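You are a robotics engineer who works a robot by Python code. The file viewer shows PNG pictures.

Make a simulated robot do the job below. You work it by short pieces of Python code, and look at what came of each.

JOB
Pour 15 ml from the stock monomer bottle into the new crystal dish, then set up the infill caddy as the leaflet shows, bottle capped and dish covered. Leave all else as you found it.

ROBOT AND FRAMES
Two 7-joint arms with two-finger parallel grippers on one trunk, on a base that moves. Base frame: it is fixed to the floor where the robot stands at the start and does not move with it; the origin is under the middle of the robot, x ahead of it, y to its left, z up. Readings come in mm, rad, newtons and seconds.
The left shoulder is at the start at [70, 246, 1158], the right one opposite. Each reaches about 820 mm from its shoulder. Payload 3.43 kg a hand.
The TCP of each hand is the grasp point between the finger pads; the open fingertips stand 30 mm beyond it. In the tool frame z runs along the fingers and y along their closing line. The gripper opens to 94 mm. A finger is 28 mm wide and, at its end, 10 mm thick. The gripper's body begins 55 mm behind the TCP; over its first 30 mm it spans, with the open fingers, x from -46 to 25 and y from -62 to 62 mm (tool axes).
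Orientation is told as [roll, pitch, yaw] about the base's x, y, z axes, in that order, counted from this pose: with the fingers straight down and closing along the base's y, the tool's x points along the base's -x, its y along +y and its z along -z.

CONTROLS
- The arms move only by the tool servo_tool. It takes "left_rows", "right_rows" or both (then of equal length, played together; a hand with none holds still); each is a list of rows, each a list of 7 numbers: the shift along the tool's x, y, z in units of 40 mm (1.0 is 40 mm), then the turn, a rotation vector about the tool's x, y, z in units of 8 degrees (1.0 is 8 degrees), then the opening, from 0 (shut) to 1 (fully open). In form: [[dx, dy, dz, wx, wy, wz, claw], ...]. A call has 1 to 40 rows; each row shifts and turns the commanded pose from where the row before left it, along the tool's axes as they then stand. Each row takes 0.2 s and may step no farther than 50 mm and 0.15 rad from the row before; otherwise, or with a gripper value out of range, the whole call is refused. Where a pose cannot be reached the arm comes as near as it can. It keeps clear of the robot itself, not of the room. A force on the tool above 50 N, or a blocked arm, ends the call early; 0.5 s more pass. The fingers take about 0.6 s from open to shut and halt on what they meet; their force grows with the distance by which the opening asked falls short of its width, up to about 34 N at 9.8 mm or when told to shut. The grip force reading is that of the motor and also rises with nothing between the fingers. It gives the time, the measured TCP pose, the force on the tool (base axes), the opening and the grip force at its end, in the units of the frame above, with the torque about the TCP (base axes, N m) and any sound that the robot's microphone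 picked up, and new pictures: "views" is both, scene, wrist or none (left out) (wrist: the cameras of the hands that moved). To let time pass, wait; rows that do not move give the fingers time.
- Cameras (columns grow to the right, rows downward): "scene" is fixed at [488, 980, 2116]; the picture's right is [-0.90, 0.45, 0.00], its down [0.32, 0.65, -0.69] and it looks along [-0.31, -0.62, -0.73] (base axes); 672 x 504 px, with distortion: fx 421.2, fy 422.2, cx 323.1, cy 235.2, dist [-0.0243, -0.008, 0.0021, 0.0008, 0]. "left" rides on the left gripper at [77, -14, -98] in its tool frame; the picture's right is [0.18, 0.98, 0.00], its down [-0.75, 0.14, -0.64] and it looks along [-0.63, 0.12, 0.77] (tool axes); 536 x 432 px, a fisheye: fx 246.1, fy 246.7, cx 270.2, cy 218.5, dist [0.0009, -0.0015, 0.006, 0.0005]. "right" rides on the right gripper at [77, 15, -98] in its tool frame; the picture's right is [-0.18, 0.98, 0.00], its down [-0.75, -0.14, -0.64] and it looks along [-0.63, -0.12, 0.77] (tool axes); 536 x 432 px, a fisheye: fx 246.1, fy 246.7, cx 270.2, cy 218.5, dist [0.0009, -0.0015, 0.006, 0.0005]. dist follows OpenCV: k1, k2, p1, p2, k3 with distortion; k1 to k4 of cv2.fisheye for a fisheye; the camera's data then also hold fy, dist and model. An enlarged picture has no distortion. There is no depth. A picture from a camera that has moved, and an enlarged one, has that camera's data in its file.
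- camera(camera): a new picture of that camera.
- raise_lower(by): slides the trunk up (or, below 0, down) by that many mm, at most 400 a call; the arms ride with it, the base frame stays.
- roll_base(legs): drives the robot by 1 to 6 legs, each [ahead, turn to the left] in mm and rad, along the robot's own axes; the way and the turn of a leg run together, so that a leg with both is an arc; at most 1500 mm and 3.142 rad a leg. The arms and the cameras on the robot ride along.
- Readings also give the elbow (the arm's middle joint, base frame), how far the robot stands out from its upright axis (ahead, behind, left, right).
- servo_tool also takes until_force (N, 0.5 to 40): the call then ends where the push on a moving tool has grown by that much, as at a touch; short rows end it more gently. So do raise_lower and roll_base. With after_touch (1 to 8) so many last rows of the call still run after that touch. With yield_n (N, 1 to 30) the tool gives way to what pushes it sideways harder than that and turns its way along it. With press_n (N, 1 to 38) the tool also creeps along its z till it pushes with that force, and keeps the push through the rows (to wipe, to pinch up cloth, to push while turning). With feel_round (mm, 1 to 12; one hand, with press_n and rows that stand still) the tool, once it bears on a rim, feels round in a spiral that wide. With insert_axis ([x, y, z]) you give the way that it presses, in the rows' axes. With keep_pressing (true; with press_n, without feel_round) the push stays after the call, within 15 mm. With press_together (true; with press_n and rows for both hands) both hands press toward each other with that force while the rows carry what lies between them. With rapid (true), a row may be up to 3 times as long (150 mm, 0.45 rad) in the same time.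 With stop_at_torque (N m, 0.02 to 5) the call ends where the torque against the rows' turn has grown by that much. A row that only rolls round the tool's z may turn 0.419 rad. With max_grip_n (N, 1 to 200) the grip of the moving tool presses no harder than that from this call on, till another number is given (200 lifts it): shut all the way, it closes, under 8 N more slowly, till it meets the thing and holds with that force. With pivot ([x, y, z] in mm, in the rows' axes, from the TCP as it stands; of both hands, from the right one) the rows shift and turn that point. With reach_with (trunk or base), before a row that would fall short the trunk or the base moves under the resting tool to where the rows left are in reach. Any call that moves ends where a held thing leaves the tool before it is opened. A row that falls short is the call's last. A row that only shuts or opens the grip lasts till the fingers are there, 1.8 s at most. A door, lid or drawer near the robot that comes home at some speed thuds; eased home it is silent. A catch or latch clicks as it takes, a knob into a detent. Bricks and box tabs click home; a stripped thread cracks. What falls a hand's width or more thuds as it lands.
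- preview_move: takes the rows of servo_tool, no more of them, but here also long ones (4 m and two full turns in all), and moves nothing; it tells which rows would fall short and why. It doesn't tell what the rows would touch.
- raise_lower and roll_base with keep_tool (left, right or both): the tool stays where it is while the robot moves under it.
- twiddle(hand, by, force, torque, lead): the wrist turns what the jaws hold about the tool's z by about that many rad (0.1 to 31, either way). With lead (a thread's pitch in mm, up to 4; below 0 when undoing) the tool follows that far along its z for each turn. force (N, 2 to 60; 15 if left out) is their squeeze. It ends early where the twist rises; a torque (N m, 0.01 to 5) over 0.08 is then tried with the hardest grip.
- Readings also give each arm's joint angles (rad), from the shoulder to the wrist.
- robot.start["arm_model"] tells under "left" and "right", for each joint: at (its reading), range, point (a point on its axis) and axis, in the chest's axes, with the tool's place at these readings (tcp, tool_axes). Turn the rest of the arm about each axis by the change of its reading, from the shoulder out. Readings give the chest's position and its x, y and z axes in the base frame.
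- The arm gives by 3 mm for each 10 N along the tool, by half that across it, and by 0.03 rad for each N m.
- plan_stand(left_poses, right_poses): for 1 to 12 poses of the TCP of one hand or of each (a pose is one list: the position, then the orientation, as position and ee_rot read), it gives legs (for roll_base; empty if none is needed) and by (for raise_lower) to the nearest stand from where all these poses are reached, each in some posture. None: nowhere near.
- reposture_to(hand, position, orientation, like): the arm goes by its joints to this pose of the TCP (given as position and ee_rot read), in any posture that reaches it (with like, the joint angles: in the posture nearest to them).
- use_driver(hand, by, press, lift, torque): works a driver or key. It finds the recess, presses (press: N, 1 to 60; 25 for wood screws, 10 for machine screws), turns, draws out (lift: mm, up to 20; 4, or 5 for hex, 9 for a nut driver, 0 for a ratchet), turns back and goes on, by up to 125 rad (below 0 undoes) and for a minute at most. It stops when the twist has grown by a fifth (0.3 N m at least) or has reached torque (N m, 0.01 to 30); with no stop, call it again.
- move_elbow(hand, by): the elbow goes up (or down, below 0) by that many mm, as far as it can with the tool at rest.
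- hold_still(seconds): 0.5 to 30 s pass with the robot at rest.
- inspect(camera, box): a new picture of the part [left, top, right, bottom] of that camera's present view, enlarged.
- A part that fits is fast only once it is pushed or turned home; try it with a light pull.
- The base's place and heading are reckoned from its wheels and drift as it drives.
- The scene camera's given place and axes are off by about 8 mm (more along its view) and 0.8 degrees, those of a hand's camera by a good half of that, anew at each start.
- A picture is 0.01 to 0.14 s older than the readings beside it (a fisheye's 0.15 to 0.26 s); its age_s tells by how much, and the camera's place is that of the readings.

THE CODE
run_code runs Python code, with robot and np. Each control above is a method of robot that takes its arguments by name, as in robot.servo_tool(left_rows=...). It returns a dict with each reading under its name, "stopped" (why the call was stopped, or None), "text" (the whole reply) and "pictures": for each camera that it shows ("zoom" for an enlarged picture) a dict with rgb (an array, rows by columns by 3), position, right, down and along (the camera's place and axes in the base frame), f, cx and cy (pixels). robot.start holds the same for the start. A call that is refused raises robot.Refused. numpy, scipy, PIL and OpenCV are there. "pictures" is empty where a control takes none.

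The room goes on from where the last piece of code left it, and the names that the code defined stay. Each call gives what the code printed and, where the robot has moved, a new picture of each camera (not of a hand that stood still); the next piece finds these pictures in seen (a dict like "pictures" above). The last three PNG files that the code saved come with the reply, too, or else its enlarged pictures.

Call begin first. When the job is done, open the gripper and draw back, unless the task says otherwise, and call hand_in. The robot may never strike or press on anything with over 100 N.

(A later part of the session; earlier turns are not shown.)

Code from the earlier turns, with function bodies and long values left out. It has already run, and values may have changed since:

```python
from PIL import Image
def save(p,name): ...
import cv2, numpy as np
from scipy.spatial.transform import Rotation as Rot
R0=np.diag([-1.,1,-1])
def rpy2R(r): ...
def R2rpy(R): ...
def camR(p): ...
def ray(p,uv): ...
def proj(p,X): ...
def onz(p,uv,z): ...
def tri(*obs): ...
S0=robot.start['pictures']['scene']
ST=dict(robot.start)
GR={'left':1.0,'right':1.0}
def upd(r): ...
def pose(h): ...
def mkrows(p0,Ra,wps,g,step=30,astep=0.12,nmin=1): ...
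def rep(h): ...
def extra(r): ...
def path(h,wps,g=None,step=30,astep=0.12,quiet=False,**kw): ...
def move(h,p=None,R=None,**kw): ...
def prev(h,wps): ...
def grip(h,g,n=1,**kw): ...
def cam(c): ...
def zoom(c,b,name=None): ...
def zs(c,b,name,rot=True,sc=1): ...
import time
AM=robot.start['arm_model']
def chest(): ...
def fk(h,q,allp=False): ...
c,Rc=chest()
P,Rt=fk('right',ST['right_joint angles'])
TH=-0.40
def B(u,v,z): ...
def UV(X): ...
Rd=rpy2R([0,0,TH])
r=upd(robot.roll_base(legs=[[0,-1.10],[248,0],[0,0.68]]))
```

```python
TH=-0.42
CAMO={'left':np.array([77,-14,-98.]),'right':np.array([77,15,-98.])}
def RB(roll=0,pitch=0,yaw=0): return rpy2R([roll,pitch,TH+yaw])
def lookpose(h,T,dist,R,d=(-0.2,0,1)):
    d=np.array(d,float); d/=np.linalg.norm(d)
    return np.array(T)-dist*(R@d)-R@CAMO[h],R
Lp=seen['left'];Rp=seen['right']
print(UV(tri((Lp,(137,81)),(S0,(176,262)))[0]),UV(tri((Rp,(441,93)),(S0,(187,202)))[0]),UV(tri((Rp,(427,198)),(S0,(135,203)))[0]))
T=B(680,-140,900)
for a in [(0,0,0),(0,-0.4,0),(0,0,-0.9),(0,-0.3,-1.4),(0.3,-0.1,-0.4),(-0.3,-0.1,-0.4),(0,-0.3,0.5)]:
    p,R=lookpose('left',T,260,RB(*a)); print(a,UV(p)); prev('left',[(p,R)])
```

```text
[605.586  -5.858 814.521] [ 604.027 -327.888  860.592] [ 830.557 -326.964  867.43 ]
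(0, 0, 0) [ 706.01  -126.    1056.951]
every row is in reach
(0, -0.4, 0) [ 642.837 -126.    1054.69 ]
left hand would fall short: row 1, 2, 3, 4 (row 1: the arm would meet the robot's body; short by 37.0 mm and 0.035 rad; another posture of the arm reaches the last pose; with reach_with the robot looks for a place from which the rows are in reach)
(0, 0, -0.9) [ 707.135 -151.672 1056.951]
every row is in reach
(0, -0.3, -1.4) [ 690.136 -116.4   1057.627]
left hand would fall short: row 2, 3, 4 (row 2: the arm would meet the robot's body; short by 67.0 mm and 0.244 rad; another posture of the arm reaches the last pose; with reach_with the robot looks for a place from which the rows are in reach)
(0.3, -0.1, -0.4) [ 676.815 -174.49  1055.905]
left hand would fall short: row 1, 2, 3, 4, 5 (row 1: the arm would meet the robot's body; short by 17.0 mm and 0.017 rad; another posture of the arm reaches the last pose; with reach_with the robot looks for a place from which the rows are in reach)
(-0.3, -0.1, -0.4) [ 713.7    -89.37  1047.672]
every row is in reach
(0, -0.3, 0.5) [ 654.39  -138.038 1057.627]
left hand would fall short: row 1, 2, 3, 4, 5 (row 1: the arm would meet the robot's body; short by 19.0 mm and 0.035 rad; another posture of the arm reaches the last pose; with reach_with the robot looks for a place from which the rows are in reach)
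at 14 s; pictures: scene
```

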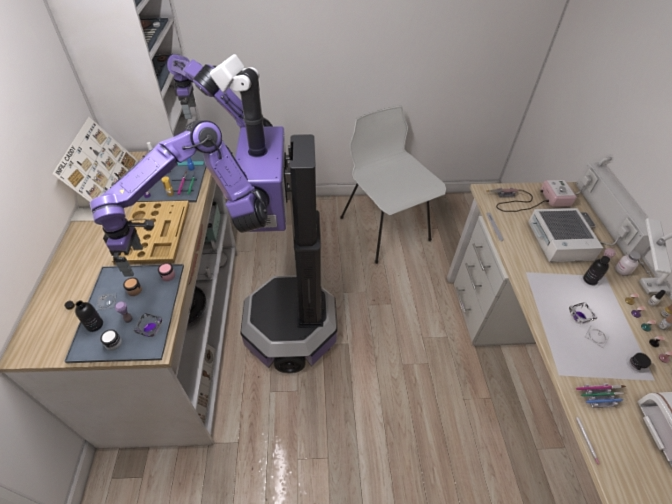

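```python
r=upd(robot.raise_lower(by=40))
r=upd(robot.move_elbow(hand='left',by=-90)); extra(r)
r=upd(robot.move_elbow(hand='right',by=-60)); extra(r)
for h in ['left','right']: print(ST[h+'_joint angles'],UV(ST[h+'_elbow']),UV(ST[h+'_position']))
def pv(h,wps):
    p,R=pose(h)
    rows=mkrows(p,R,wps,GR[h],100,0.4)
    return robot.preview_move(**{h+'_rows':rows})['text']
for a in [(0,0,0),(0,-0.4,0),(0,0,-0.9),(0,-0.3,-1.4),(0.3,-0.1,-0.4),(-0.3,-0.1,-0.4),(0,-0.3,0.5)]:
    p,R=lookpose('left',T,260,RB(*a)); print(a,pv('left',[(p,R)])[:150])
```

```text
>> left hand out of reach, approached as far as the arm can: row 1
  >> right hand out of reach, approached as far as the arm can: row 1
[2.827, -0.304, -0.698, 1.859, 0.887, -1.492, -0.354] [ 373.614   24.91  1459.7  ] [ 609.91   251.123 1190.4  ]
[2.541, -0.297, -1.086, 1.766, 1.162, -1.635, -0.639] [ 436.247 -338.758 1427.3  ] [ 601.072 -626.671 1189.5  ]
(0, 0, 0) every row is in reach
(0, -0.4, 0) left hand would fall short: row 1, 2, 3, 4, 5 (row 1: the arm would meet the robot's body; short by 19.0 mm and 0.017 rad; another posture of the arm 
(0, 0, -0.9) every row is in reach
(0, -0.3, -1.4) every row is in reach
(0.3, -0.1, -0.4) left hand would fall short: row 1, 2, 3, 4, 5 (row 1: the arm would meet the robot's body; short by 11.0 mm and 0.017 rad; another posture of the arm 
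(-0.3, -0.1, -0.4) every row is in reach
(0, -0.3, 0.5) left hand would fall short: row 1, 2, 3, 4, 5 (row 1: the arm would meet the robot's body; short by 10.0 mm and 0.017 rad; another posture of the arm
at 16 s; pictures: scene, right, left
```

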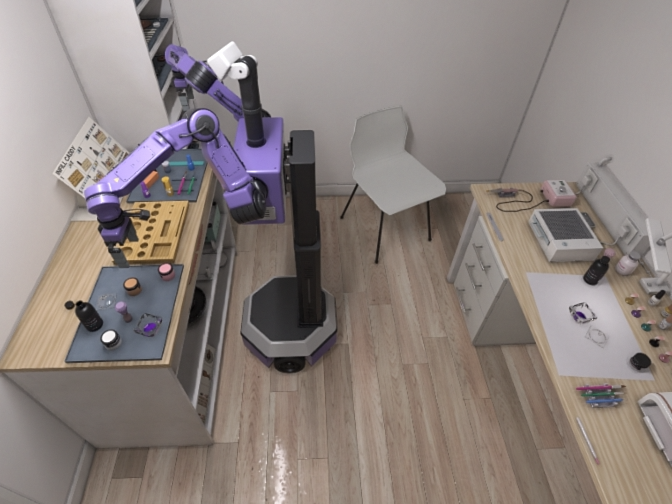

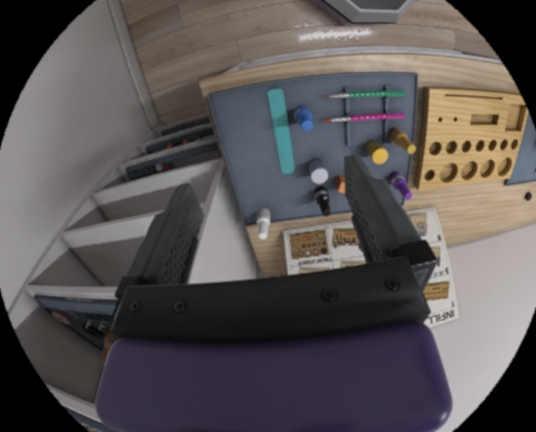

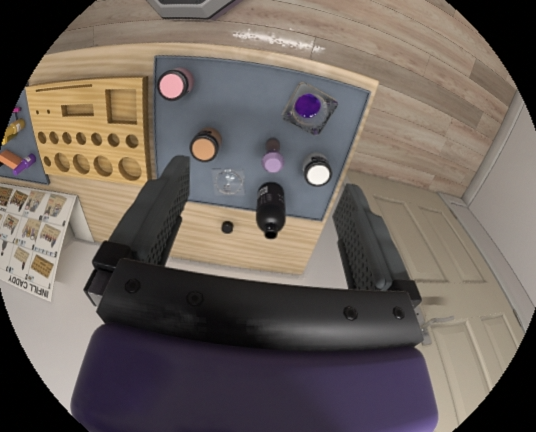

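```python
from scipy.optimize import least_squares
def swivel(h,q):
    _,_,pts,_=fk(h,q,True); s,e,w=pts[1],pts[3],pts[5]
    a=(w-s)/np.linalg.norm(w-s); up=np.array([0,0,1.]);up=up-a*(a@up);up/=np.linalg.norm(up)
    out=np.cross(up,a)*(1 if h=='left' else -1)
    return np.arctan2((e-s)@out,(e-s)@up)
def ik(h,p,R,sw=None,q0=None,ch=None):
    c,Rc=chest() if ch is None else ch
    pc=Rc.T@(np.array(p)-c);Rcc=Rc.T@R
    rg=np.array(AM[h]['range']); q0=np.clip(np.array(ST[h+'_joint angles'] if q0 is None else q0,float),rg[:,0]+.011,rg[:,1]-.011)
    def f(q):
        P,Rt=fk(h,q)
        return np.r_[(P-pc),200*Rot.from_matrix(Rt@Rcc.T).as_rotvec(),0 if sw is None else 20*(swivel(h,q)-sw),0.3*(q-q0)]
    s=least_squares(f,q0,bounds=(rg[:,0]+.01,rg[:,1]-.01))
    return s.x,float(np.linalg.norm(s.fun[:6]))
for h in ['left','right']: print(swivel(h,ST[h+'_joint angles']))
for sw in [0,0.4,0.8,1.2,1.6]:
    print(sw,ik('left',*pose('left'),sw),ik('right',*pose('right'),sw))
```

```text
-0.4805822303100191
-0.736407673304567
0 (array([ 2.957, -0.123, -0.531,  1.857,  0.616, -1.416, -0.184]), 0.841159529088472) (array([ 2.957,  0.061, -0.642,  1.767,  0.468, -1.414, -0.259]), 0.20680133381368346)
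0.4 (array([ 2.957, -0.109, -0.523,  1.85 ,  0.603, -1.42 , -0.171]), 2.3593750162359384) (array([ 2.957,  0.07 , -0.636,  1.76 ,  0.461, -1.42 , -0.249]), 1.4245682833040567)
0.8 (array([ 2.957, -0.094, -0.515,  1.842,  0.59 , -1.425, -0.156]), 3.937830115378606) (array([ 2.957,  0.08 , -0.63 ,  1.754,  0.453, -1.425, -0.238]), 2.6783745808783705)
1.2 (array([ 2.957, -0.078, -0.505,  1.834,  0.575, -1.429, -0.141]), 5.588243452494689) (array([ 2.957,  0.09 , -0.623,  1.747,  0.444, -1.431, -0.228]), 3.972671666415567)
1.6 (array([ 2.957, -0.061, -0.495,  1.825,  0.559, -1.434, -0.125]), 7.32674727876818) (array([ 2.957,  0.101, -0.616,  1.74 ,  0.436, -1.438, -0.216]), 5.312780285183979)
at 16 s; pictures: none, as the robot has not moved
```

```python
rng=np.random.default_rng(0)
def iks(h,p,R,sw,n=25,ch=None):
    rg=np.array(AM[h]['range']); out=[]
    c,Rc=chest() if ch is None else ch
    pc=Rc.T@(np.array(p)-c);Rcc=Rc.T@R
    def f(q):
        P,Rt=fk(h,q)
        return np.r_[(P-pc),200*Rot.from_matrix(Rt@Rcc.T).as_rotvec(),100*(swivel(h,q)-sw)]
    for i in range(n):
        q0=rng.uniform(rg[:,0]+.05,rg[:,1]-.05)
        s=least_squares(f,q0,bounds=(rg[:,0]+.01,rg[:,1]-.01),max_nfev=40)
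        if np.linalg.norm(s.fun)<1 and not any(np.abs(s.x-o).max()<.05 for o in out): out.append(s.x)
    return out
t=time.time()
for sw in [0.3,0.8,1.3]:
    print(sw)
    for q in iks('left',B(680,50,1050),RB(),sw,16): print('   ',q)
print(time.time()-t)
```

```text
0.3
    [ 2.647  0.2    0.268  1.866 -0.123 -1.017  0.673]
0.8
    [ 2.453  0.585  0.61   1.866 -0.565 -1.299  1.117]
    [-0.688  2.556 -2.531  1.866 -0.565 -1.299  1.117]
    [ 2.453  0.585  0.61   1.866  1.851  1.299 -2.75 ]
1.3
    [ 2.013  0.857  1.172  1.866 -0.783 -1.729  1.453]
    [-1.128  2.284 -1.97   1.866 -0.783 -1.729  1.453]
    [ 2.013  0.858  1.172  1.866  1.297  1.729 -2.749]
10.744510173797607
at 16 s; pictures: none, as the robot has not moved
```

```python
QN=np.array([2.453,0.585,0.61,1.866,-0.565,-1.299,1.117])
def repost(h,p,R,sw=0.8,q0=None):
    q,e=ik(h,p,R,sw,QN if q0 is None else q0); q,e=ik(h,p,R,sw,q); print('ik',q,e,swivel(h,q))
    r=upd(robot.reposture_to(hand=h,position=[float(x) for x in p],orientation=[float(x) for x in R2rpy(R)],like=[float(x) for x in q])); extra(r); rep(h); print(ST[h+'_joint angles'],UV(ST[h+'_elbow']))
    return r
print(ik('right',B(620,-480,1130),RB(),0.7,QN))
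r=repost('left',B(640,150,1140),RB())
r=repost('right',B(620,-480,1130),RB(),0.7)
```

```text
(array([ 2.957,  1.011,  0.332,  2.024, -0.495, -1.73 ,  1.102]), 2.697803290532345)
ik [ 2.913  0.715  0.295  1.942 -0.349 -1.51   0.911] 1.1470845700094479e-07 0.8000000590889808
left pos [644.8, -122.6, 1138.7] rot [0.003, -0.001, -0.424] F [0.5, -0.1, 0.2] w 93.7 gf 0.0 stop None
[2.829, 0.862, 0.44, 1.939, -0.435, -1.644, 1.056] [ 345.928  309.341 1378.9  ]
ik [ 2.957  0.982  0.321  2.016 -0.486 -1.704  1.08 ] 2.5772851127015497 1.075144723263143
right pos [370.1, -692.0, 1130.7] rot [-0.003, -0.004, -0.418] F [-0.1, 0.1, -0.5] w 93.7 gf 0.0 stop None
[2.864, 1.138, 0.482, 2.032, -0.534, -1.862, 1.218] [ 333.891 -653.992 1318.9  ]
at 22 s; pictures: scene, right, left
```

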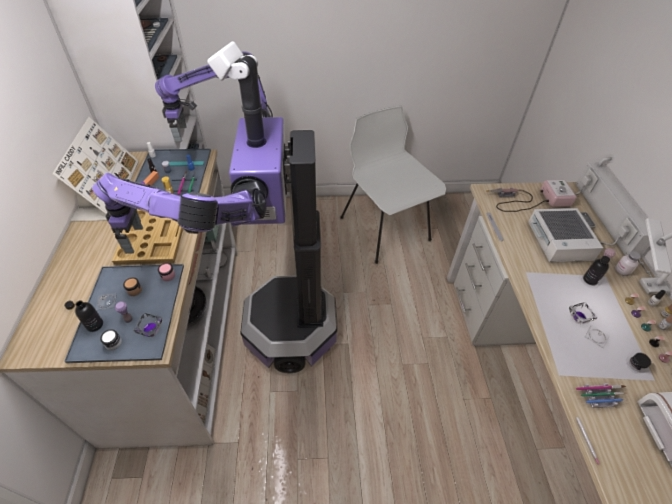

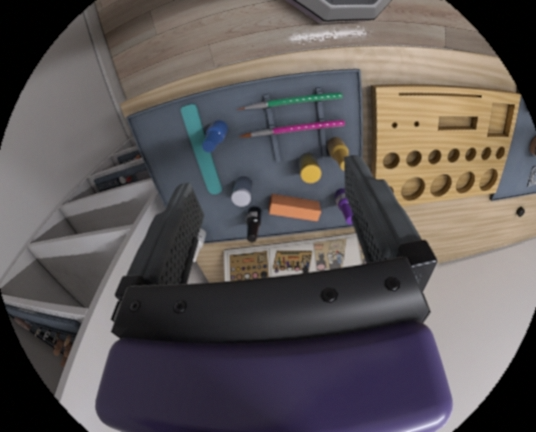

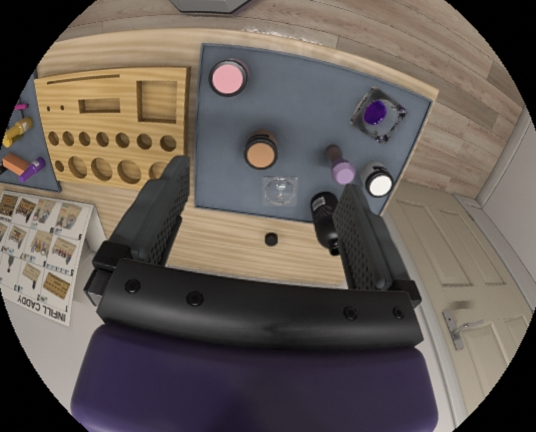

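```python
def zat(c,X,half=60,p=None,name=None,rot=True,sc=1):
    p=cam(c) if p is None else p
    u,v=proj(p,X)[0]
    W,H=(672,504) if c=='scene' else (536,432)
    b=[max(0,u-half),max(0,v-half),min(W,u+half),min(H,v+half)]
    z=zoom(c,b)
    if name:
        im=Image.fromarray(z['rgb'])
        if rot and c!='scene': im=im.rotate(180)
        if sc!=1: im=im.resize((int(im.width*sc),int(im.height*sc)),Image.LANCZOS)
        im.save(name)
    return z
def safe(h,wps,**kw):
    t=pv(h,wps)
    if 'every row is in reach' not in t: print('NOT MOVED:',t[:260]); return None
    return path(h,wps,**kw)
CAL={'left':[],'right':[]}
T=B(700,-130,895)
for a,dist in [((0,0,0),260),((0,-0.45,0),260),((0.35,-0.1,-0.4),260),((0,0,-0.9),240),((0,-0.35,-1.4),260),((-0.35,-0.1,-0.4),270),((-0.2,-0.3,0.5),260),((0,-0.1,0),330)]:
    p,R=lookpose('left',T,dist,RB(*a))
    r=safe('left',[(p,R)],quiet=True)
    if r is None: continue
    robot.hold_still(seconds=0.5)
    f=cam('left'); z=zat('left',T,80,f)
    CAL['left'].append((f,z)); print(a,ST['left_joint angles'])
Image.fromarray(np.hstack([z['rgb'] for f,z in CAL['left'][:3]])).save('z0.png')
```

```text
>> left joints allow a turn about the tool's z of: [5.236, -2.094]
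(0, 0, 0) [2.243, 0.093, 0.785, 1.419, -0.33, -1.349, 1.22]
  >> left joints allow a turn about the tool's z of: [5.061, -1.745]
(0, -0.45, 0) [2.677, -0.009, 0.672, 2.061, -0.941, -0.663, 1.649]
  >> left joints allow a turn about the tool's z of: [5.061, -0.524]
(0.35, -0.1, -0.4) [2.334, -0.192, 0.812, 1.456, -0.496, -1.403, 1.19]
  >> left joints allow a turn about the tool's z of: [4.189, -2.793]
(0, 0, -0.9) [2.066, 0.113, 0.967, 1.361, -0.522, -1.438, 0.471]
  >> left joints allow a turn about the tool's z of: [3.316, -4.189]
(0, -0.35, -1.4) [2.004, 0.572, 1.148, 1.719, -0.752, -1.211, -0.096]
  >> left joints allow a turn about the tool's z of: [4.363, -3.142]
(-0.35, -0.1, -0.4) [2.084, 0.49, 0.949, 1.529, -0.415, -1.244, 0.602]
  >> left joints allow a turn about the tool's z of: [5.411, -1.92]
(-0.2, -0.3, 0.5) [2.677, 0.03, 0.602, 2.035, -0.714, -0.63, 1.838]
  >> left joints allow a turn about the tool's z of: [5.411, -2.269]
(0, -0.1, 0) [2.461, 0.171, 0.834, 1.625, -0.342, -1.349, 1.323]
at 41 s; pictures: scene, left, z0.png
```

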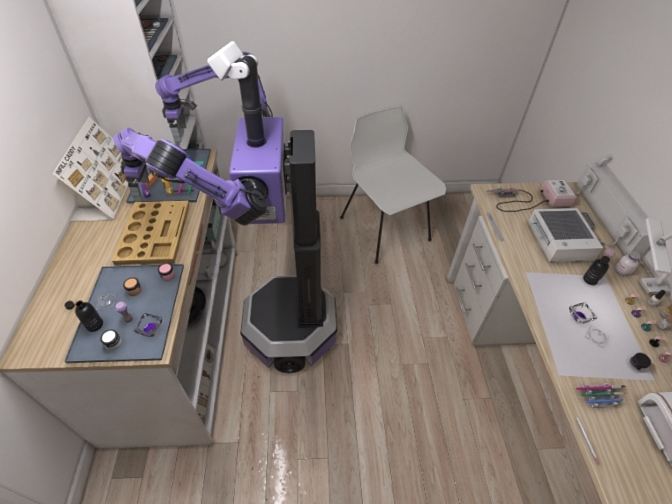

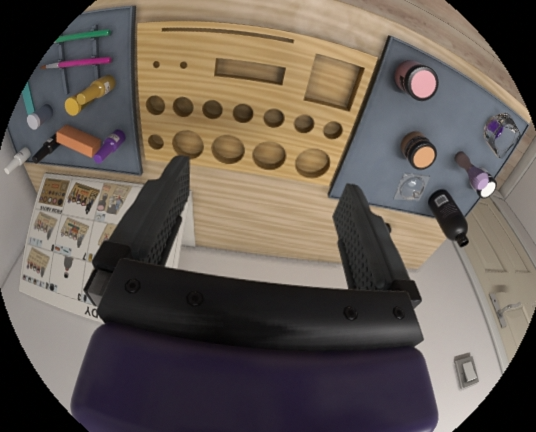

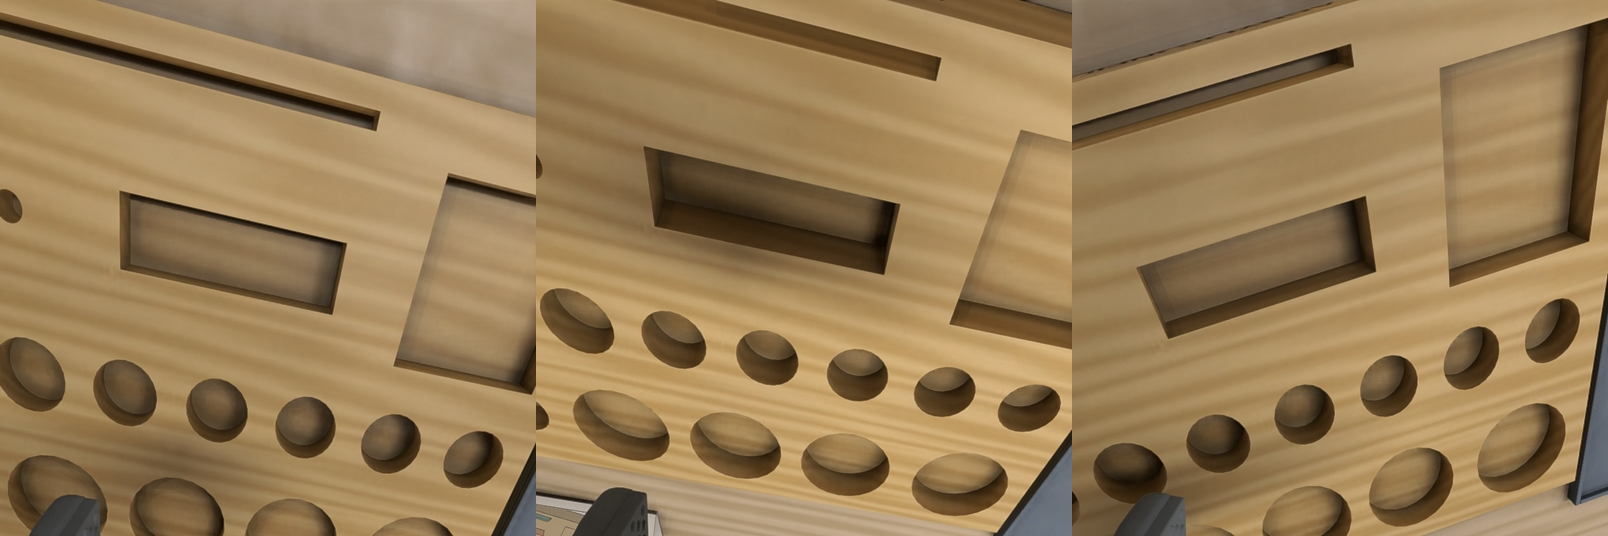

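```python
_ex=extra
def extra(r):
    keys=('time','left_','right_','trunk','robot x','stands','chest','left joints allow','right joints allow')
    for l in r['text'].split('\n'):
        if l and not l.startswith(keys): print('  >>',l)
Z=[z for f,z in CAL['left']]
for obs in [((120,191),(108,147),(65,267)),((346,243),(364,204),(294,196)),((394,365),(414,323),(378,286))]:
    X,e=tri(*zip(Z[:3],obs)); print(UV(X),e)
from PIL import ImageDraw
def ortho(p,z,ur,vr,res=3.,grid=20):
    us=np.arange(ur[1],ur[0],-1/res); vs=np.arange(vr[1],vr[0],-1/res)
    V,U=np.meshgrid(vs,us)
    X=np.stack([U*np.cos(TH)-V*np.sin(TH),U*np.sin(TH)+V*np.cos(TH),np.full_like(U,z)],-1)
    uv=pj(p,X.reshape(-1,3)).reshape(*U.shape,2).astype(np.float32)
    im=Image.fromarray(cv2.remap(p['rgb'],uv[...,0],uv[...,1],cv2.INTER_CUBIC))
    if grid:
        d=ImageDraw.Draw(im)
        for u in range(int(np.ceil(ur[0]/grid)*grid),int(ur[1]),grid):
            y=(ur[1]-u)*res; d.text((2,y-5),str(u),fill=(255,0,0))
            for v in range(int(np.ceil(vr[0]/grid)*grid),int(vr[1]),grid):
                x=(vr[1]-v)*res; d.line([x-2,y,x+2,y],fill=(255,0,0)); d.line([x,y-2,x,y+2],fill=(255,0,0))
        for v in range(int(np.ceil(vr[0]/grid)*grid),int(vr[1]),grid):
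            d.text(((vr[1]-v)*res-10,2),str(v),fill=(255,0,0))
    return im
def pj(p,X):
    c=(np.array(X,float).reshape(-1,3)-p['position'])@camR(p)
    m=p.get('model')
    if m=='fisheye':
        r=np.hypot(c[:,0],c[:,1]); th=np.arctan2(r,c[:,2]); k=p['dist']
        td=th*(1+k[0]*th**2+k[1]*th**4+k[2]*th**6+k[3]*th**8); n=c[:,:2]*(td/np.maximum(r,1e-9))[:,None]
    elif m=='radial': return proj(p,X)
    else: n=c[:,:2]/c[:,2:]
    return n*[p['f'],p.get('fy',p['f'])]+[p['cx'],p['cy']]
ortho(CAL['left'][0][0],880,(560,860),(-360,60),2.5).save('z0.png')
```

```text
[ 666.658 -202.408  856.341] [0.2, 0.2, 0.2]
[ 665.589 -104.23   856.155] [0.4, 0.3, 0.1]
[708.476 -68.017 855.862] [0.2, 0.4, 0.2]
at 41 s; pictures: z0.png
```

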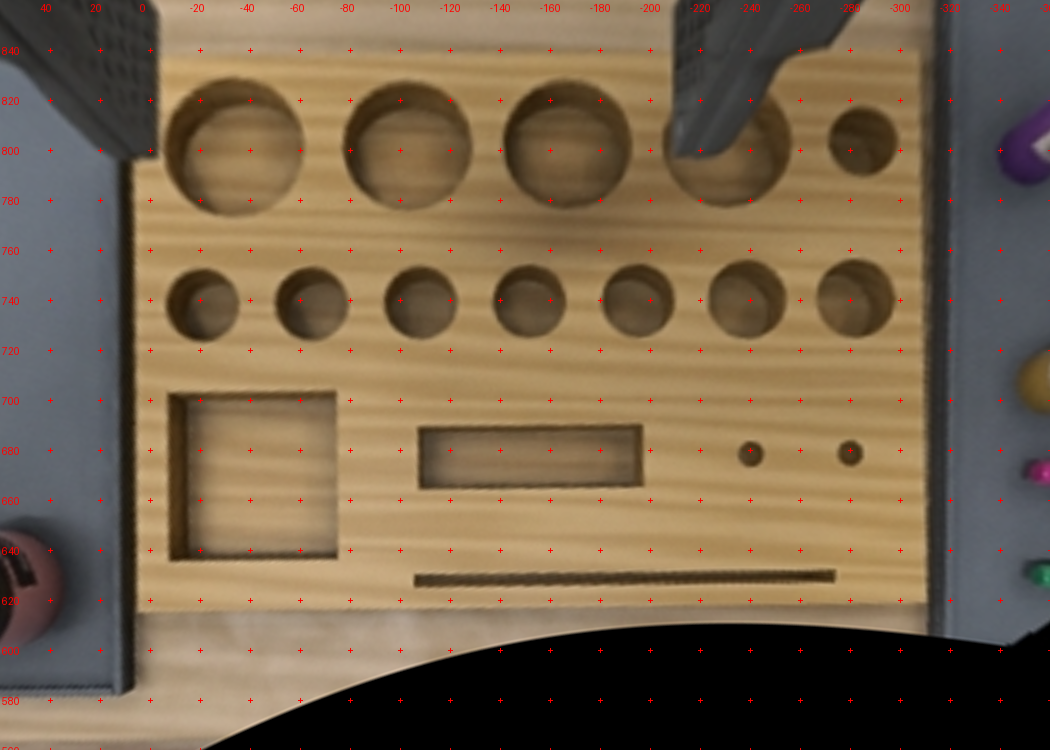

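```python
r=safe('left',[(B(640,170,1100),RB())])
T=B(710,-170,856)
for a,dist in [((0,0,0),260),((0,-0.45,0),270),((-0.35,-0.1,0.4),270),((0,0,0.9),260),((0,-0.35,1.4),270),((0.35,-0.1,0.4),280),((0.2,-0.3,-0.5),270),((0,-0.1,0),340)]:
    p,R=lookpose('right',T,dist,RB(*a))
    r=safe('right',[(p,R)],quiet=True)
    if r is None: continue
    robot.hold_still(seconds=0.5)
    f=cam('right'); z=zat('right',T,90,f)
    CAL['right'].append((f,z)); print(a,UV(p),ST['right_joint angles'])
r=safe('right',[(B(660,-480,1080),RB())])
```

```text
left pos [655.2, -108.2, 1098.8] rot [-0.006, -0.004, -0.42] F [-0.4, -0.3, 0.1] w 93.7 gf 0.1 stop None
(0, 0, 0) [ 736.01  -185.    1012.951] [2.086, 0.166, 0.878, 1.41, -0.531, -1.356, 1.306]
(0, -0.45, 0) [ 659.121 -185.    1016.616] [2.498, 0.089, 0.73, 2.061, -1.197, -0.808, 1.906]
(-0.35, -0.1, 0.4) [ 700.383 -127.283 1019.383] [2.192, -0.134, 0.871, 1.447, -0.656, -1.45, 1.295]
(0, 0, 0.9) [ 737.918 -158.95  1012.951] [1.955, 0.166, 1.049, 1.34, -0.637, -1.485, 0.536]
(0, -0.35, 1.4) [ 718.903 -206.636 1020.893] [1.871, 0.611, 1.21, 1.707, -0.876, -1.215, -0.08]
(0.35, -0.1, 0.4) [ 744.528 -236.432 1018.117] [1.939, 0.552, 1.054, 1.513, -0.569, -1.257, 0.653]
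(0.2, -0.3, -0.5) [ 665.619 -200.257 1016.393] [2.485, 0.161, 0.686, 2.032, -1.045, -0.757, 2.14]
(0, -0.1, 0) [ 696.768 -185.    1091.252] [2.304, 0.253, 0.942, 1.637, -0.538, -1.388, 1.45]
right pos [406.3, -707.5, 1079.5] rot [0.006, 0.001, -0.424] F [0.4, -0.1, 0.7] w 93.7 gf 0.1 stop None
at 66 s; pictures: scene, right, left, 124_zoom.png, 129_zoom.png, 134_zoom.png
```

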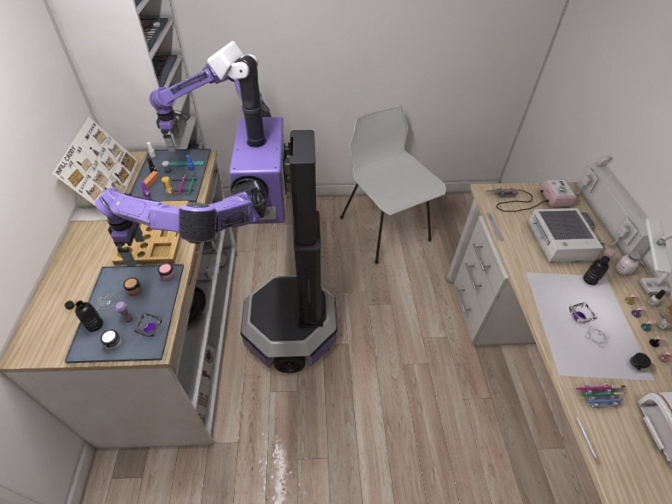

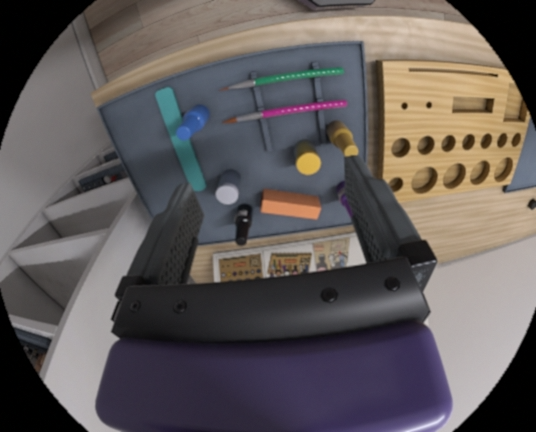

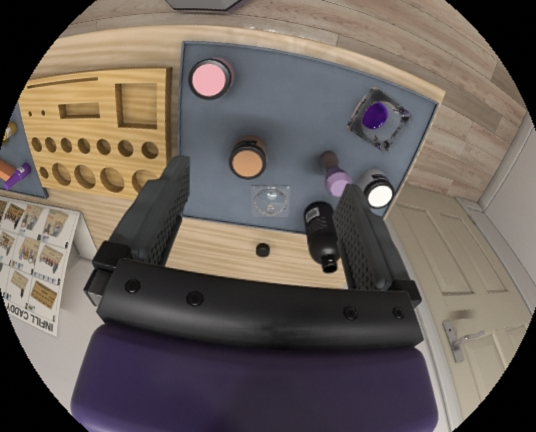

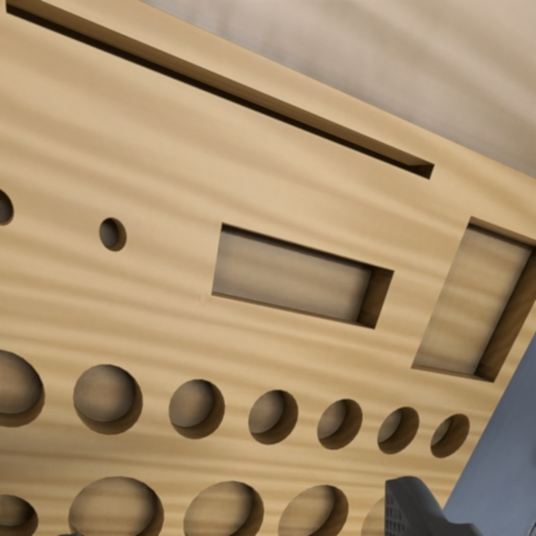

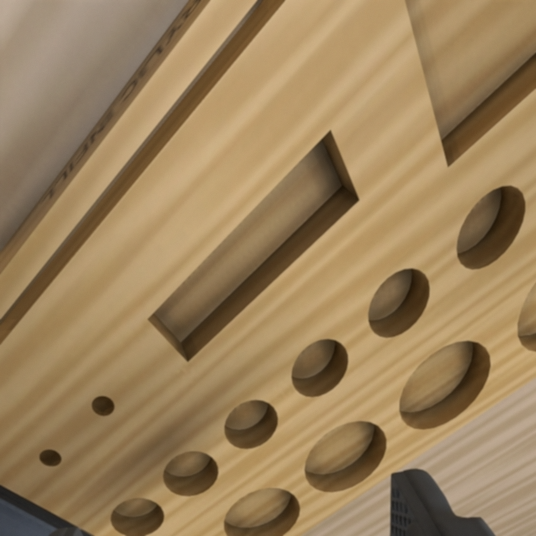

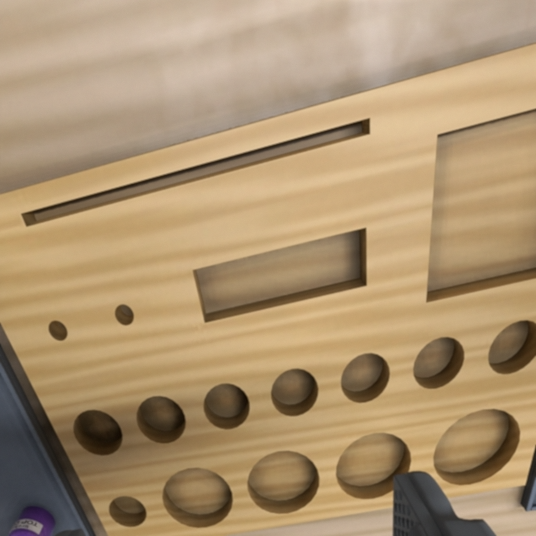

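```python
from scipy.ndimage import map_coordinates, gaussian_filter
c0=UV(CAL['left'][0][0]['position']); k=(c0[2]-856)/(c0[2]-880)
def o2(px,py): 
    u=860-py/2.5; v=60-px/2.5; return c0[:2]+(np.array([u,v])-c0[:2])*k
circ0={'bottle':(235,147,69),'pink':(407,145,64),'white':(567,143,64),'tan':(727,143,64),'dust':(863,141,34),
 'blue':(202,304,36),'pwhite':(311,303,36),'black':(420,302,36),'gold':(529,301,36),'purple':(638,300,36),'gjar':(747,299,39),'sjar':(855,298,39),'mag':(750,453,13),'green':(850,453,13)}
rect0={'dish':(252,476,84,84),'buf':(530,456,31,112),'file':(625,578,6.5,211)}
CN=list(circ0);RN=list(rect0)
G0=np.array([[*o2(x,y),r/2.5*k] for x,y,r in circ0.values()]).ravel()
H0=np.array([[*o2(x,y),a/2.5*k,b/2.5*k] for x,y,a,b in rect0.values()]).ravel()
def modelpts(G,H,ang,z):
    P=[];N=[]
    t=np.linspace(0,2*np.pi,24,endpoint=False); n=np.c_[np.cos(t),np.sin(t)]
    for u,v,r in G.reshape(-1,3): P.append(np.array([u,v])+r*n);N.append(n)
    e1=np.array([np.cos(ang),np.sin(ang)]);e2=np.array([-e1[1],e1[0]]); s=np.linspace(-.8,.8,10)[:,None]
    for u,v,a,b in H.reshape(-1,4):
        c=np.array([u,v])
        for sg in(1,-1):
            P.append(c+sg*a*e1+s*b*e2);N.append(np.tile(sg*e1,(10,1)))
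            P.append(c+sg*b*e2+s*a*e1*.7);N.append(np.tile(sg*e2,(10,1)))
    P=np.vstack(P);N=np.vstack(N); Rz=Rot.from_euler('z',TH).as_matrix()
    return np.c_[P,np.full(len(P),z)]@Rz.T, np.c_[N,np.zeros(len(N))]@Rz.T
def corr(p,d):
    q=dict(p); R=camR(p); R2=R@Rot.from_rotvec(np.array(d[3:])/1000).as_matrix()
    q['position']=np.array(p['position'])+R@np.array(d[:3]); q['right'],q['down'],q['along']=R2.T; return q
def edges(p,P,N,w,thr=0.06):
    g=np.log(gaussian_filter(p['rgb'].astype(float).mean(2),0.8)+5)
    a=pj(p,P);T_=np.cross(N,[0,0,1.]); t=pj(p,P+T_*.3)-a; t/=np.linalg.norm(t,axis=1)[:,None]
    n=np.c_[t[:,1],-t[:,0]]; b=pj(p,P+N*.3)-a; n*=np.sign((n*b).sum(1))[:,None]
    s=np.arange(-w,w+.01,.25); S=a[:,None]+s[None,:,None]*n[:,None]
    Hh,W=g.shape; ok=(S[...,0].min(1)>1)&(S[...,0].max(1)<W-2)&(S[...,1].min(1)>1)&(S[...,1].max(1)<Hh-2)
    I=map_coordinates(g,[S[...,1],S[...,0]],order=1); D=(I[:,4:]-I[:,:-4]); i=D.argmax(1)
    ok&=(D.max(1)>thr)&(i>0)&(i<D.shape[1]-1)
    # outside must look like wood
    o=a+n*(s[i+2]+3)[:,None]; oi=np.clip(np.round(o).astype(int),0,[W-1,Hh-1]); col=p['rgb'][oi[:,1],oi[:,0]].astype(float)
    ok&=(col[:,0]>col[:,2]*1.25)&(col[:,1]>col[:,2]*1.1)
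    return np.where(ok)[0],(a+n*s[i+2][:,None])[ok],n[ok]
views=[(h,z) for h in CAL for f,z in CAL[h]]
x=np.r_[G0,H0,0.008,856,np.zeros(12)]; nG=len(G0);nH=len(H0)
def unpack(x): return x[:nG],x[nG:nG+nH],x[nG+nH],x[nG+nH+1],{'left':x[-12:-6],'right':x[-6:]}
for it,w in enumerate([16,14,10,6,4,3]):
    G,H,ang,zt,D=unpack(x);P,N=modelpts(G,H,ang,zt)
    E=[edges(corr(z,D[h]),P,N,w) for h,z in views]
    def f(x):
        G,H,ang,zt,D=unpack(x);P,N=modelpts(G,H,ang,zt)
        return np.concatenate([((pj(corr(z,D[h]),P[i])-e)*n).sum(1) for (h,z),(i,e,n) in zip(views,E)]+[x[-12:]*0.1,(x[:nG+nH]-np.r_[G0,H0])*(2 if it<2 else 0.05)])
    s=least_squares(f,x,loss='soft_l1',f_scale=max(.5,w/6),max_nfev=12); x=s.x
    print(w,sum(len(e[0]) for e in E),np.median(np.abs(s.fun)),x[nG+nH:])
G,H,ang,zt,D=unpack(x)
for n_,g in zip(CN,G.reshape(-1,3)): print(n_,g)
for n_,g in zip(RN,H.reshape(-1,4)): print(n_,g)
i0=0
for (h,z),(i,e,n) in zip(views,E): print(h,len(i),np.median(np.abs(s.fun[i0:i0+len(i)])).round(2),end='; '); i0+=len(i)
```

```text
16 4896 0.8910160472330526 [  0.009 857.572   2.771  -2.713  -3.529  -2.691  -4.518  -1.591  -0.931  -0.82   -4.655  -0.214  -0.674   8.57 ]
14 5086 0.9111650685790438 [  0.003 857.89    2.289  -3.694  -1.727  -2.448  -6.518   4.705  -0.756  -2.203  -3.722  -1.127  -3.193  14.527]
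10 5157 0.8654909792949015 [  0.002 858.072   2.127  -4.227  -0.404  -1.803  -6.443   5.071  -0.631  -2.921  -2.508  -1.285  -2.832  14.806]
6 5166 0.8232541130407113 [  0.003 858.209   2.248  -4.422  -0.284  -2.257  -6.95    4.983  -0.488  -2.706  -2.324  -0.336  -3.304  15.007]
4 5129 0.7718117843666987 [  0.003 858.257   2.603  -4.798  -0.264  -3.058  -7.696   4.223  -0.377  -2.746  -2.188  -0.094  -3.47   14.801]
3 4785 0.6828930056969276 [  0.003 858.224   2.809  -4.934  -0.348  -3.424  -7.84    3.337  -0.287  -2.75   -2.02    0.31   -3.401  14.452]
bottle [809.282 -24.818  30.1  ]
pink [809.184 -99.514  27.612]
white [ 808.999 -167.962   27.591]
tan [ 808.903 -236.34    27.537]
dust [ 808.888 -294.636   14.38 ]
blue [741.716 -11.063  15.58 ]
pwhite [741.847 -57.841  15.676]
black [ 741.786 -104.664   15.592]
gold [ 741.746 -151.336   15.567]
purple [ 741.803 -197.95    15.566]
gjar [ 741.849 -244.461   16.76 ]
sjar [ 741.915 -290.942   16.578]
mag [ 675.359 -245.508    5.28 ]
green [ 674.781 -287.599    5.25 ]
dish [668.134 -32.066  36.155  36.369]
buf [ 675.302 -151.425   13.441   48.177]
file [ 622.408 -191.03     2.295   89.867]
left 255 1.49; left 313 1.05; left 295 0.6; left 191 1.31; left 274 1.24; left 327 1.14; left 304 0.29; left 387 0.25; right 305 0.33; right 310 0.77; right 344 1.12; right 184 1.28; right 289 0.84; right 324 0.67; right 251 1.14; right 432 0.31;
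at 66 s; pictures: none, as the robot has not moved
```

```python
nv=len(views); y=np.r_[x,np.zeros(6*nv)]; nx=len(x)
for it,w in enumerate([6,4,3,2.5]):
    G,H,ang,zt,D=unpack(y[:nx]);P,N=modelpts(G,H,ang,zt);dv=y[nx:].reshape(-1,6)
    E=[edges(corr(z,D[h]+dv[j]),P,N,w) for j,(h,z) in enumerate(views)]
    def f(y):
        G,H,ang,zt,D=unpack(y[:nx]);P,N=modelpts(G,H,ang,zt);dv=y[nx:].reshape(-1,6)
        rs=np.concatenate([((pj(corr(z,D[h]+dv[j]),P[i])-e)*n).sum(1) for j,((h,z),(i,e,n)) in enumerate(zip(views,E))])
        rs=np.sign(rs)*np.sqrt(np.log1p((rs/.4)**2))
        return np.r_[rs*.7,y[nx-12:nx]/[3,3,3,6,6,6,3,3,3,6,6,6],(dv/[.4,.4,.4,1.5,1.5,1.5]).ravel()]
    s=least_squares(f,y,max_nfev=10); y=s.x
    print(w,sum(len(e[0]) for e in E),np.median(np.abs(s.fun)),y[nG+nH:nx])
G,H,ang,zt,D=unpack(y[:nx])
for n_,g in zip(CN,G.reshape(-1,3)): print(n_,g)
for n_,g in zip(RN,H.reshape(-1,4)): print(n_,g)
print(y[nx:].reshape(-1,6).round(1))
```

```text
6 5216 0.33740390761526295 [  0.012 858.585   2.501  -4.897  -0.35   -3.065  -1.809  -4.445   1.185  -3.442  -2.692  -4.772  -2.349   2.992]
4 5243 0.3405373741298123 [  0.012 858.609   2.563  -4.85   -0.485  -3.253  -2.102  -4.153   1.223  -3.392  -2.781  -4.856  -2.597   3.219]
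3 5254 0.3897144367382778 [  0.012 858.621   2.585  -4.877  -0.455  -3.316  -2.116  -4.299   1.21   -3.403  -2.75   -4.881  -2.509   3.148]
2.5 5252 0.39331500508992256 [  0.012 858.639   2.587  -4.892  -0.451  -3.364  -2.115  -4.305   1.228  -3.393  -2.74   -4.866  -2.535   3.095]
bottle [807.702 -23.732  30.034]
pink [808.577 -98.221  27.729]
white [ 809.376 -166.724   27.704]
tan [ 810.126 -235.133   27.692]
dust [ 810.82  -293.595   14.591]
blue [740.06  -10.575  15.613]
pwhite [740.665 -57.318  15.664]
black [ 741.215 -103.991   15.632]
gold [ 741.729 -150.657   15.628]
purple [ 742.299 -197.287   15.628]
gjar [ 742.861 -243.921   16.854]
sjar [ 743.364 -290.433   16.752]
mag [ 676.427 -245.626    5.359]
green [ 676.966 -288.282    5.291]
dish [666.86  -32.429  36.17   36.264]
buf [ 675.272 -151.425   13.49    48.231]
file [ 623.179 -191.613    2.675   90.007]
[[ 0.4 -0.2 -0.4  0.9  1.5  1.9]
 [ 0.6  0.7 -0.1 -0.9 -0.6 -0.4]
 [-0.2 -0.1 -0.9  0.8 -0.4  1.2]
 [-0.6  0.   1.1 -1.8 -0.7 -0.2]
 [-0.6  0.  -0.1  0.7 -2.1 -0.6]
 [ 0.2 -0.6  0.6  0.3  1.2 -0.6]
 [ 0.2 -0.   0.2 -0.2  0.4 -0.3]
 [ 0.   0.1 -0.4 -0.1  0.5 -1.2]
 [ 0.3  0.3 -0.2  0.8  0.3 -0.6]
 [ 0.3 -0.7 -0.7  0.3  0.7  0.2]
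 [-0.4 -0.3  0.9 -1.9 -0.3 -0.4]
 [-1.   0.9 -0.8 -0.6 -2.1  0.2]
 [-0.6 -0.4  0.1 -0.1 -0.4 -0.4]
 [ 0.5 -0.1 -0.   1.1  1.2 -0. ]
 [ 0.5  0.4  0.4 -1.1 -0.5  0.8]
 [ 0.5 -0.3  0.1  1.2  1.   0.3]]
at 66 s; pictures: none, as the robot has not moved
```

```python
DC={k:np.array(v) for k,v in D.items()}; GM=G.copy();HM=H.copy();ANG=ang;ZT=zt
HOLE={n:np.array(g) for n,g in zip(CN,GM.reshape(-1,3))}; HOLE.update({n:np.array(g) for n,g in zip(RN,HM.reshape(-1,4))})
def cam(c):
    p=robot.camera(camera=c)['pictures'][c]; return corr(p,DC[c]) if c in DC else p
def zoom(c,b,name=None):
    z=robot.inspect(camera=c,box=[int(x) for x in b])['pictures']['zoom']
    if name: save(z,name)
    return corr(z,DC[c]) if c in DC else z
def zat(c,X,half=60,p=None,name=None,rot=True,sc=1):
    p=cam(c) if p is None else p
    u,v=pj(p,X)[0]
    W,H=(672,504) if c=='scene' else (536,432)
    b=[max(0,u-half),max(0,v-half),min(W,u+half),min(H,v+half)]
    z=zoom(c,b)
    if rot and c!='scene':
        z=dict(z); hh,ww=z['rgb'].shape[:2]; z['rgb']=np.ascontiguousarray(z['rgb'][::-1,::-1]); z['cx']=ww-1-z['cx']; z['cy']=hh-1-z['cy']; z['right']=-z['right']; z['down']=-z['down']
    if sc!=1:
        z=dict(z); z['rgb']=cv2.resize(z['rgb'],None,fx=sc,fy=sc,interpolation=cv2.INTER_CUBIC); z['f']*=sc; z['cx']=(z['cx']+.5)*sc-.5; z['cy']=(z['cy']+.5)*sc-.5
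        if 'fy' in z: z['fy']*=sc
    if name: save(z,name)
    return z
fa=cam('left')
ortho(fa,836,(560,940),(0,460),2.2).save('z0.png')
r=safe('left',[(B(650,300,1040),RB(0,-0.1,0))])
robot.hold_still(seconds=.5)
fb=cam('left')
zd=zat('left',B(665,340,850),45,fb,'z1.png',sc=1.5)
```

```text
left pos [714.9, 9.0, 1040.9] rot [0.002, -0.097, -0.424] F [-0.6, 0.2, 0.8] w 93.7 gf 0.0 stop None
at 68 s; pictures: scene, left, z0.png, z1.png
```

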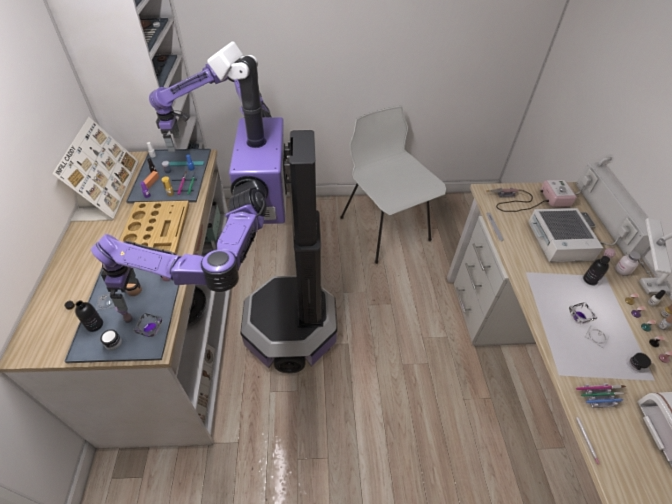

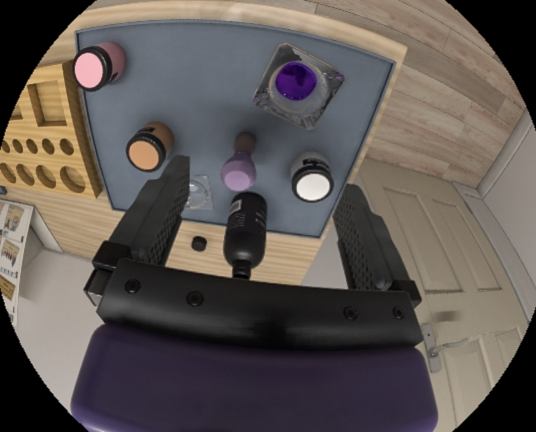

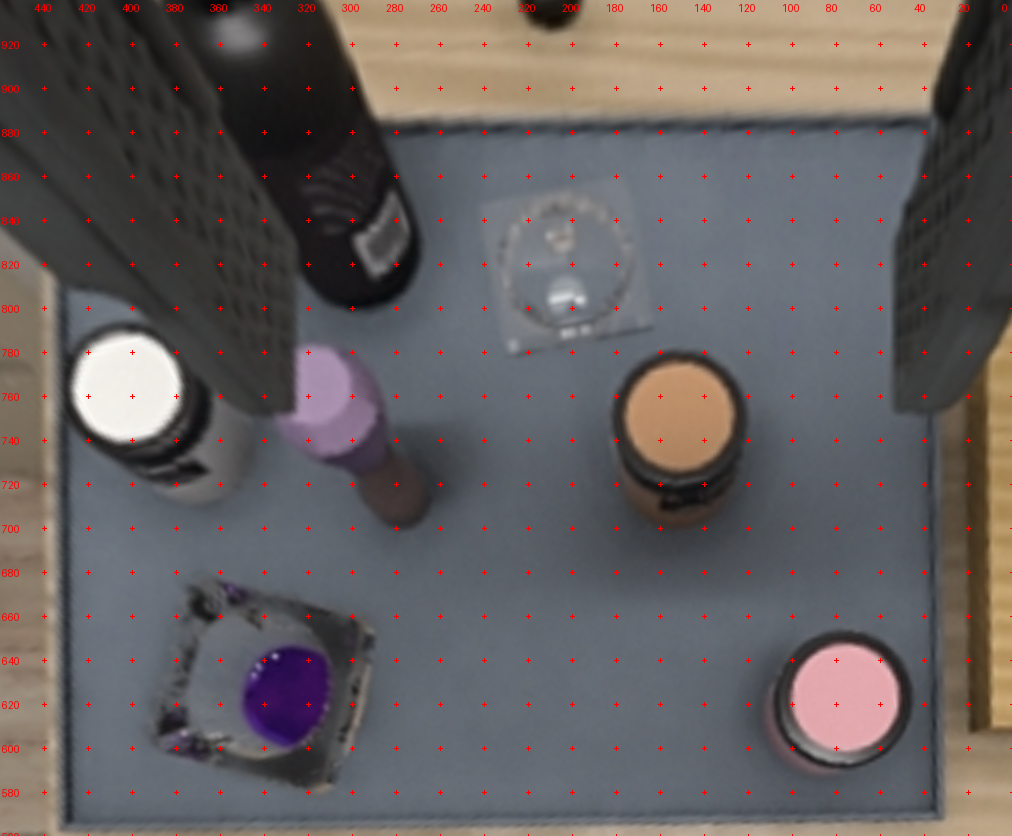

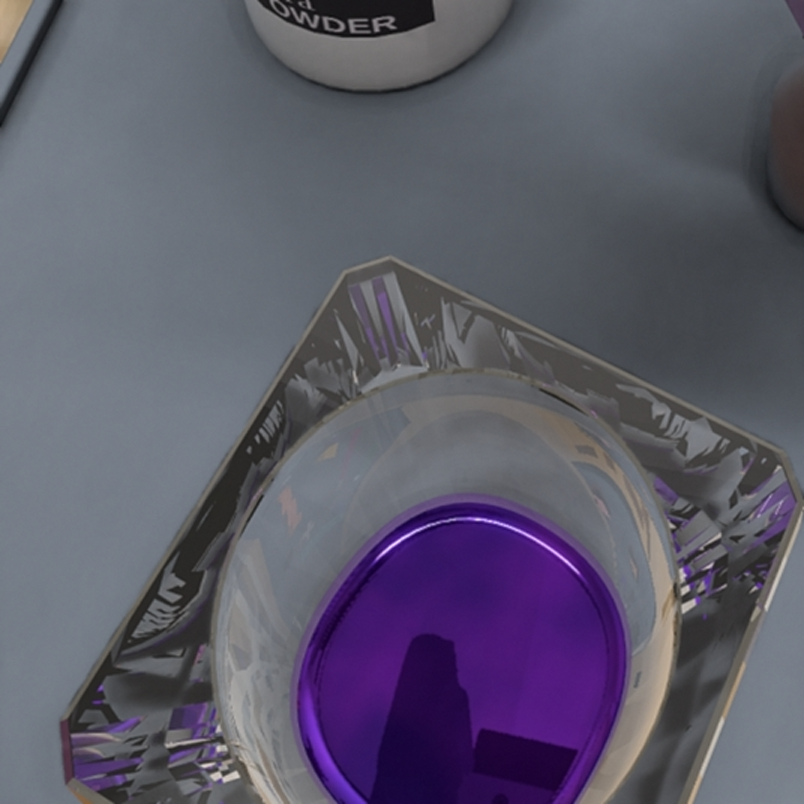

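```python
for s_ in [2,10,30,30,30]:
    r=robot.hold_still(seconds=s_); print(s_,r['left_wrist_force'],r['left_moment'],r['right_wrist_force'],r['right_moment'])
print(r['text'])
r=safe('left',[(B(560,250,1000),RB(0,-0.5,0))])
fc=cam('left')
z=zat('left',B(565,230,835),60,fc,'z0.png')
z=zat('left',B(815,300,900),45,fc,'z1.png',sc=1.5)
zd2=zat('left',B(628,335,855),45,fc,'z2.png',sc=1.5)
```

```text
2 [-0.6, -0.3, 0.2] [0.03, 0.03, -0.01] [0.1, 1.0, 1.1] [0.01, 0.01, -0.03]
10 [0.4, 0.5, -0.4] [-0.01, 0.0, 0.0] [0.1, -0.5, 1.4] [0.02, 0.02, 0.01]
30 [-0.5, -0.8, -0.2] [0.0, 0.01, 0.01] [0.6, 0.4, 0.0] [0.01, -0.01, 0.02]
30 [0.0, 0.3, 1.1] [0.0, 0.03, -0.01] [0.8, 0.2, 0.6] [0.03, -0.03, 0.03]
30 [-0.3, -0.5, -0.2] [0.01, -0.03, 0.0] [-0.8, 0.2, 0.1] [0.02, 0.03, 0.02]
time: 170.4
left_position: [714.9, 9.3, 1040.7]
left_ee_rot: [0.003, -0.095, -0.424]
left_wrist_force: [-0.3, -0.5, -0.2]
left_mean force: [-0.01, -0.03, 0.04]
left_moment: [0.01, -0.03, 0.0]
left_grip_width: 93.7
left_gripper_force: 0.2
left_joint angles: [2.672, 1.449, 0.497, 1.859, -0.941, -1.778, 0.885]
left_elbow: [432.8, 222.5, 1228.2]
right_position: [405.9, -707.8, 1079.3]
right_ee_rot: [0.005, 0.001, -0.424]
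right_wrist_force: [-0.8, 0.2, 0.1]
right_mean force: [-0.02, -0.05, -0.02]
right_moment: [0.02, 0.03, 0.02]
right_grip_width: 93.7
right_gripper_force: 0.1
right_joint angles: [2.599, 1.084, 0.574, 1.929, -0.675, -1.684, 1.114]
right_elbow: [72.5, -738.2, 1312.5]
trunk travel left (down, up): [-778.0, 62.0]
robot x, y, heading: [118.3, -224.0, -0.406]
stands out: [519.0, 272.0, 597.0, 573.0]
chest position: [116.1, -218.7, 1197.0]
chest axes: [[0.9175, -0.3977, -0.0001], [0.3977, 0.9175, 0.0], [0.0001, 0.0, 1.0]]
left pos [614.3, -2.5, 1000.3] rot [0.007, -0.503, -0.423] F [0.1, -0.5, 1.4] w 93.7 gf 0.1 stop None
at 172 s; pictures: scene, left, z0.png, z1.png, z2.png
```

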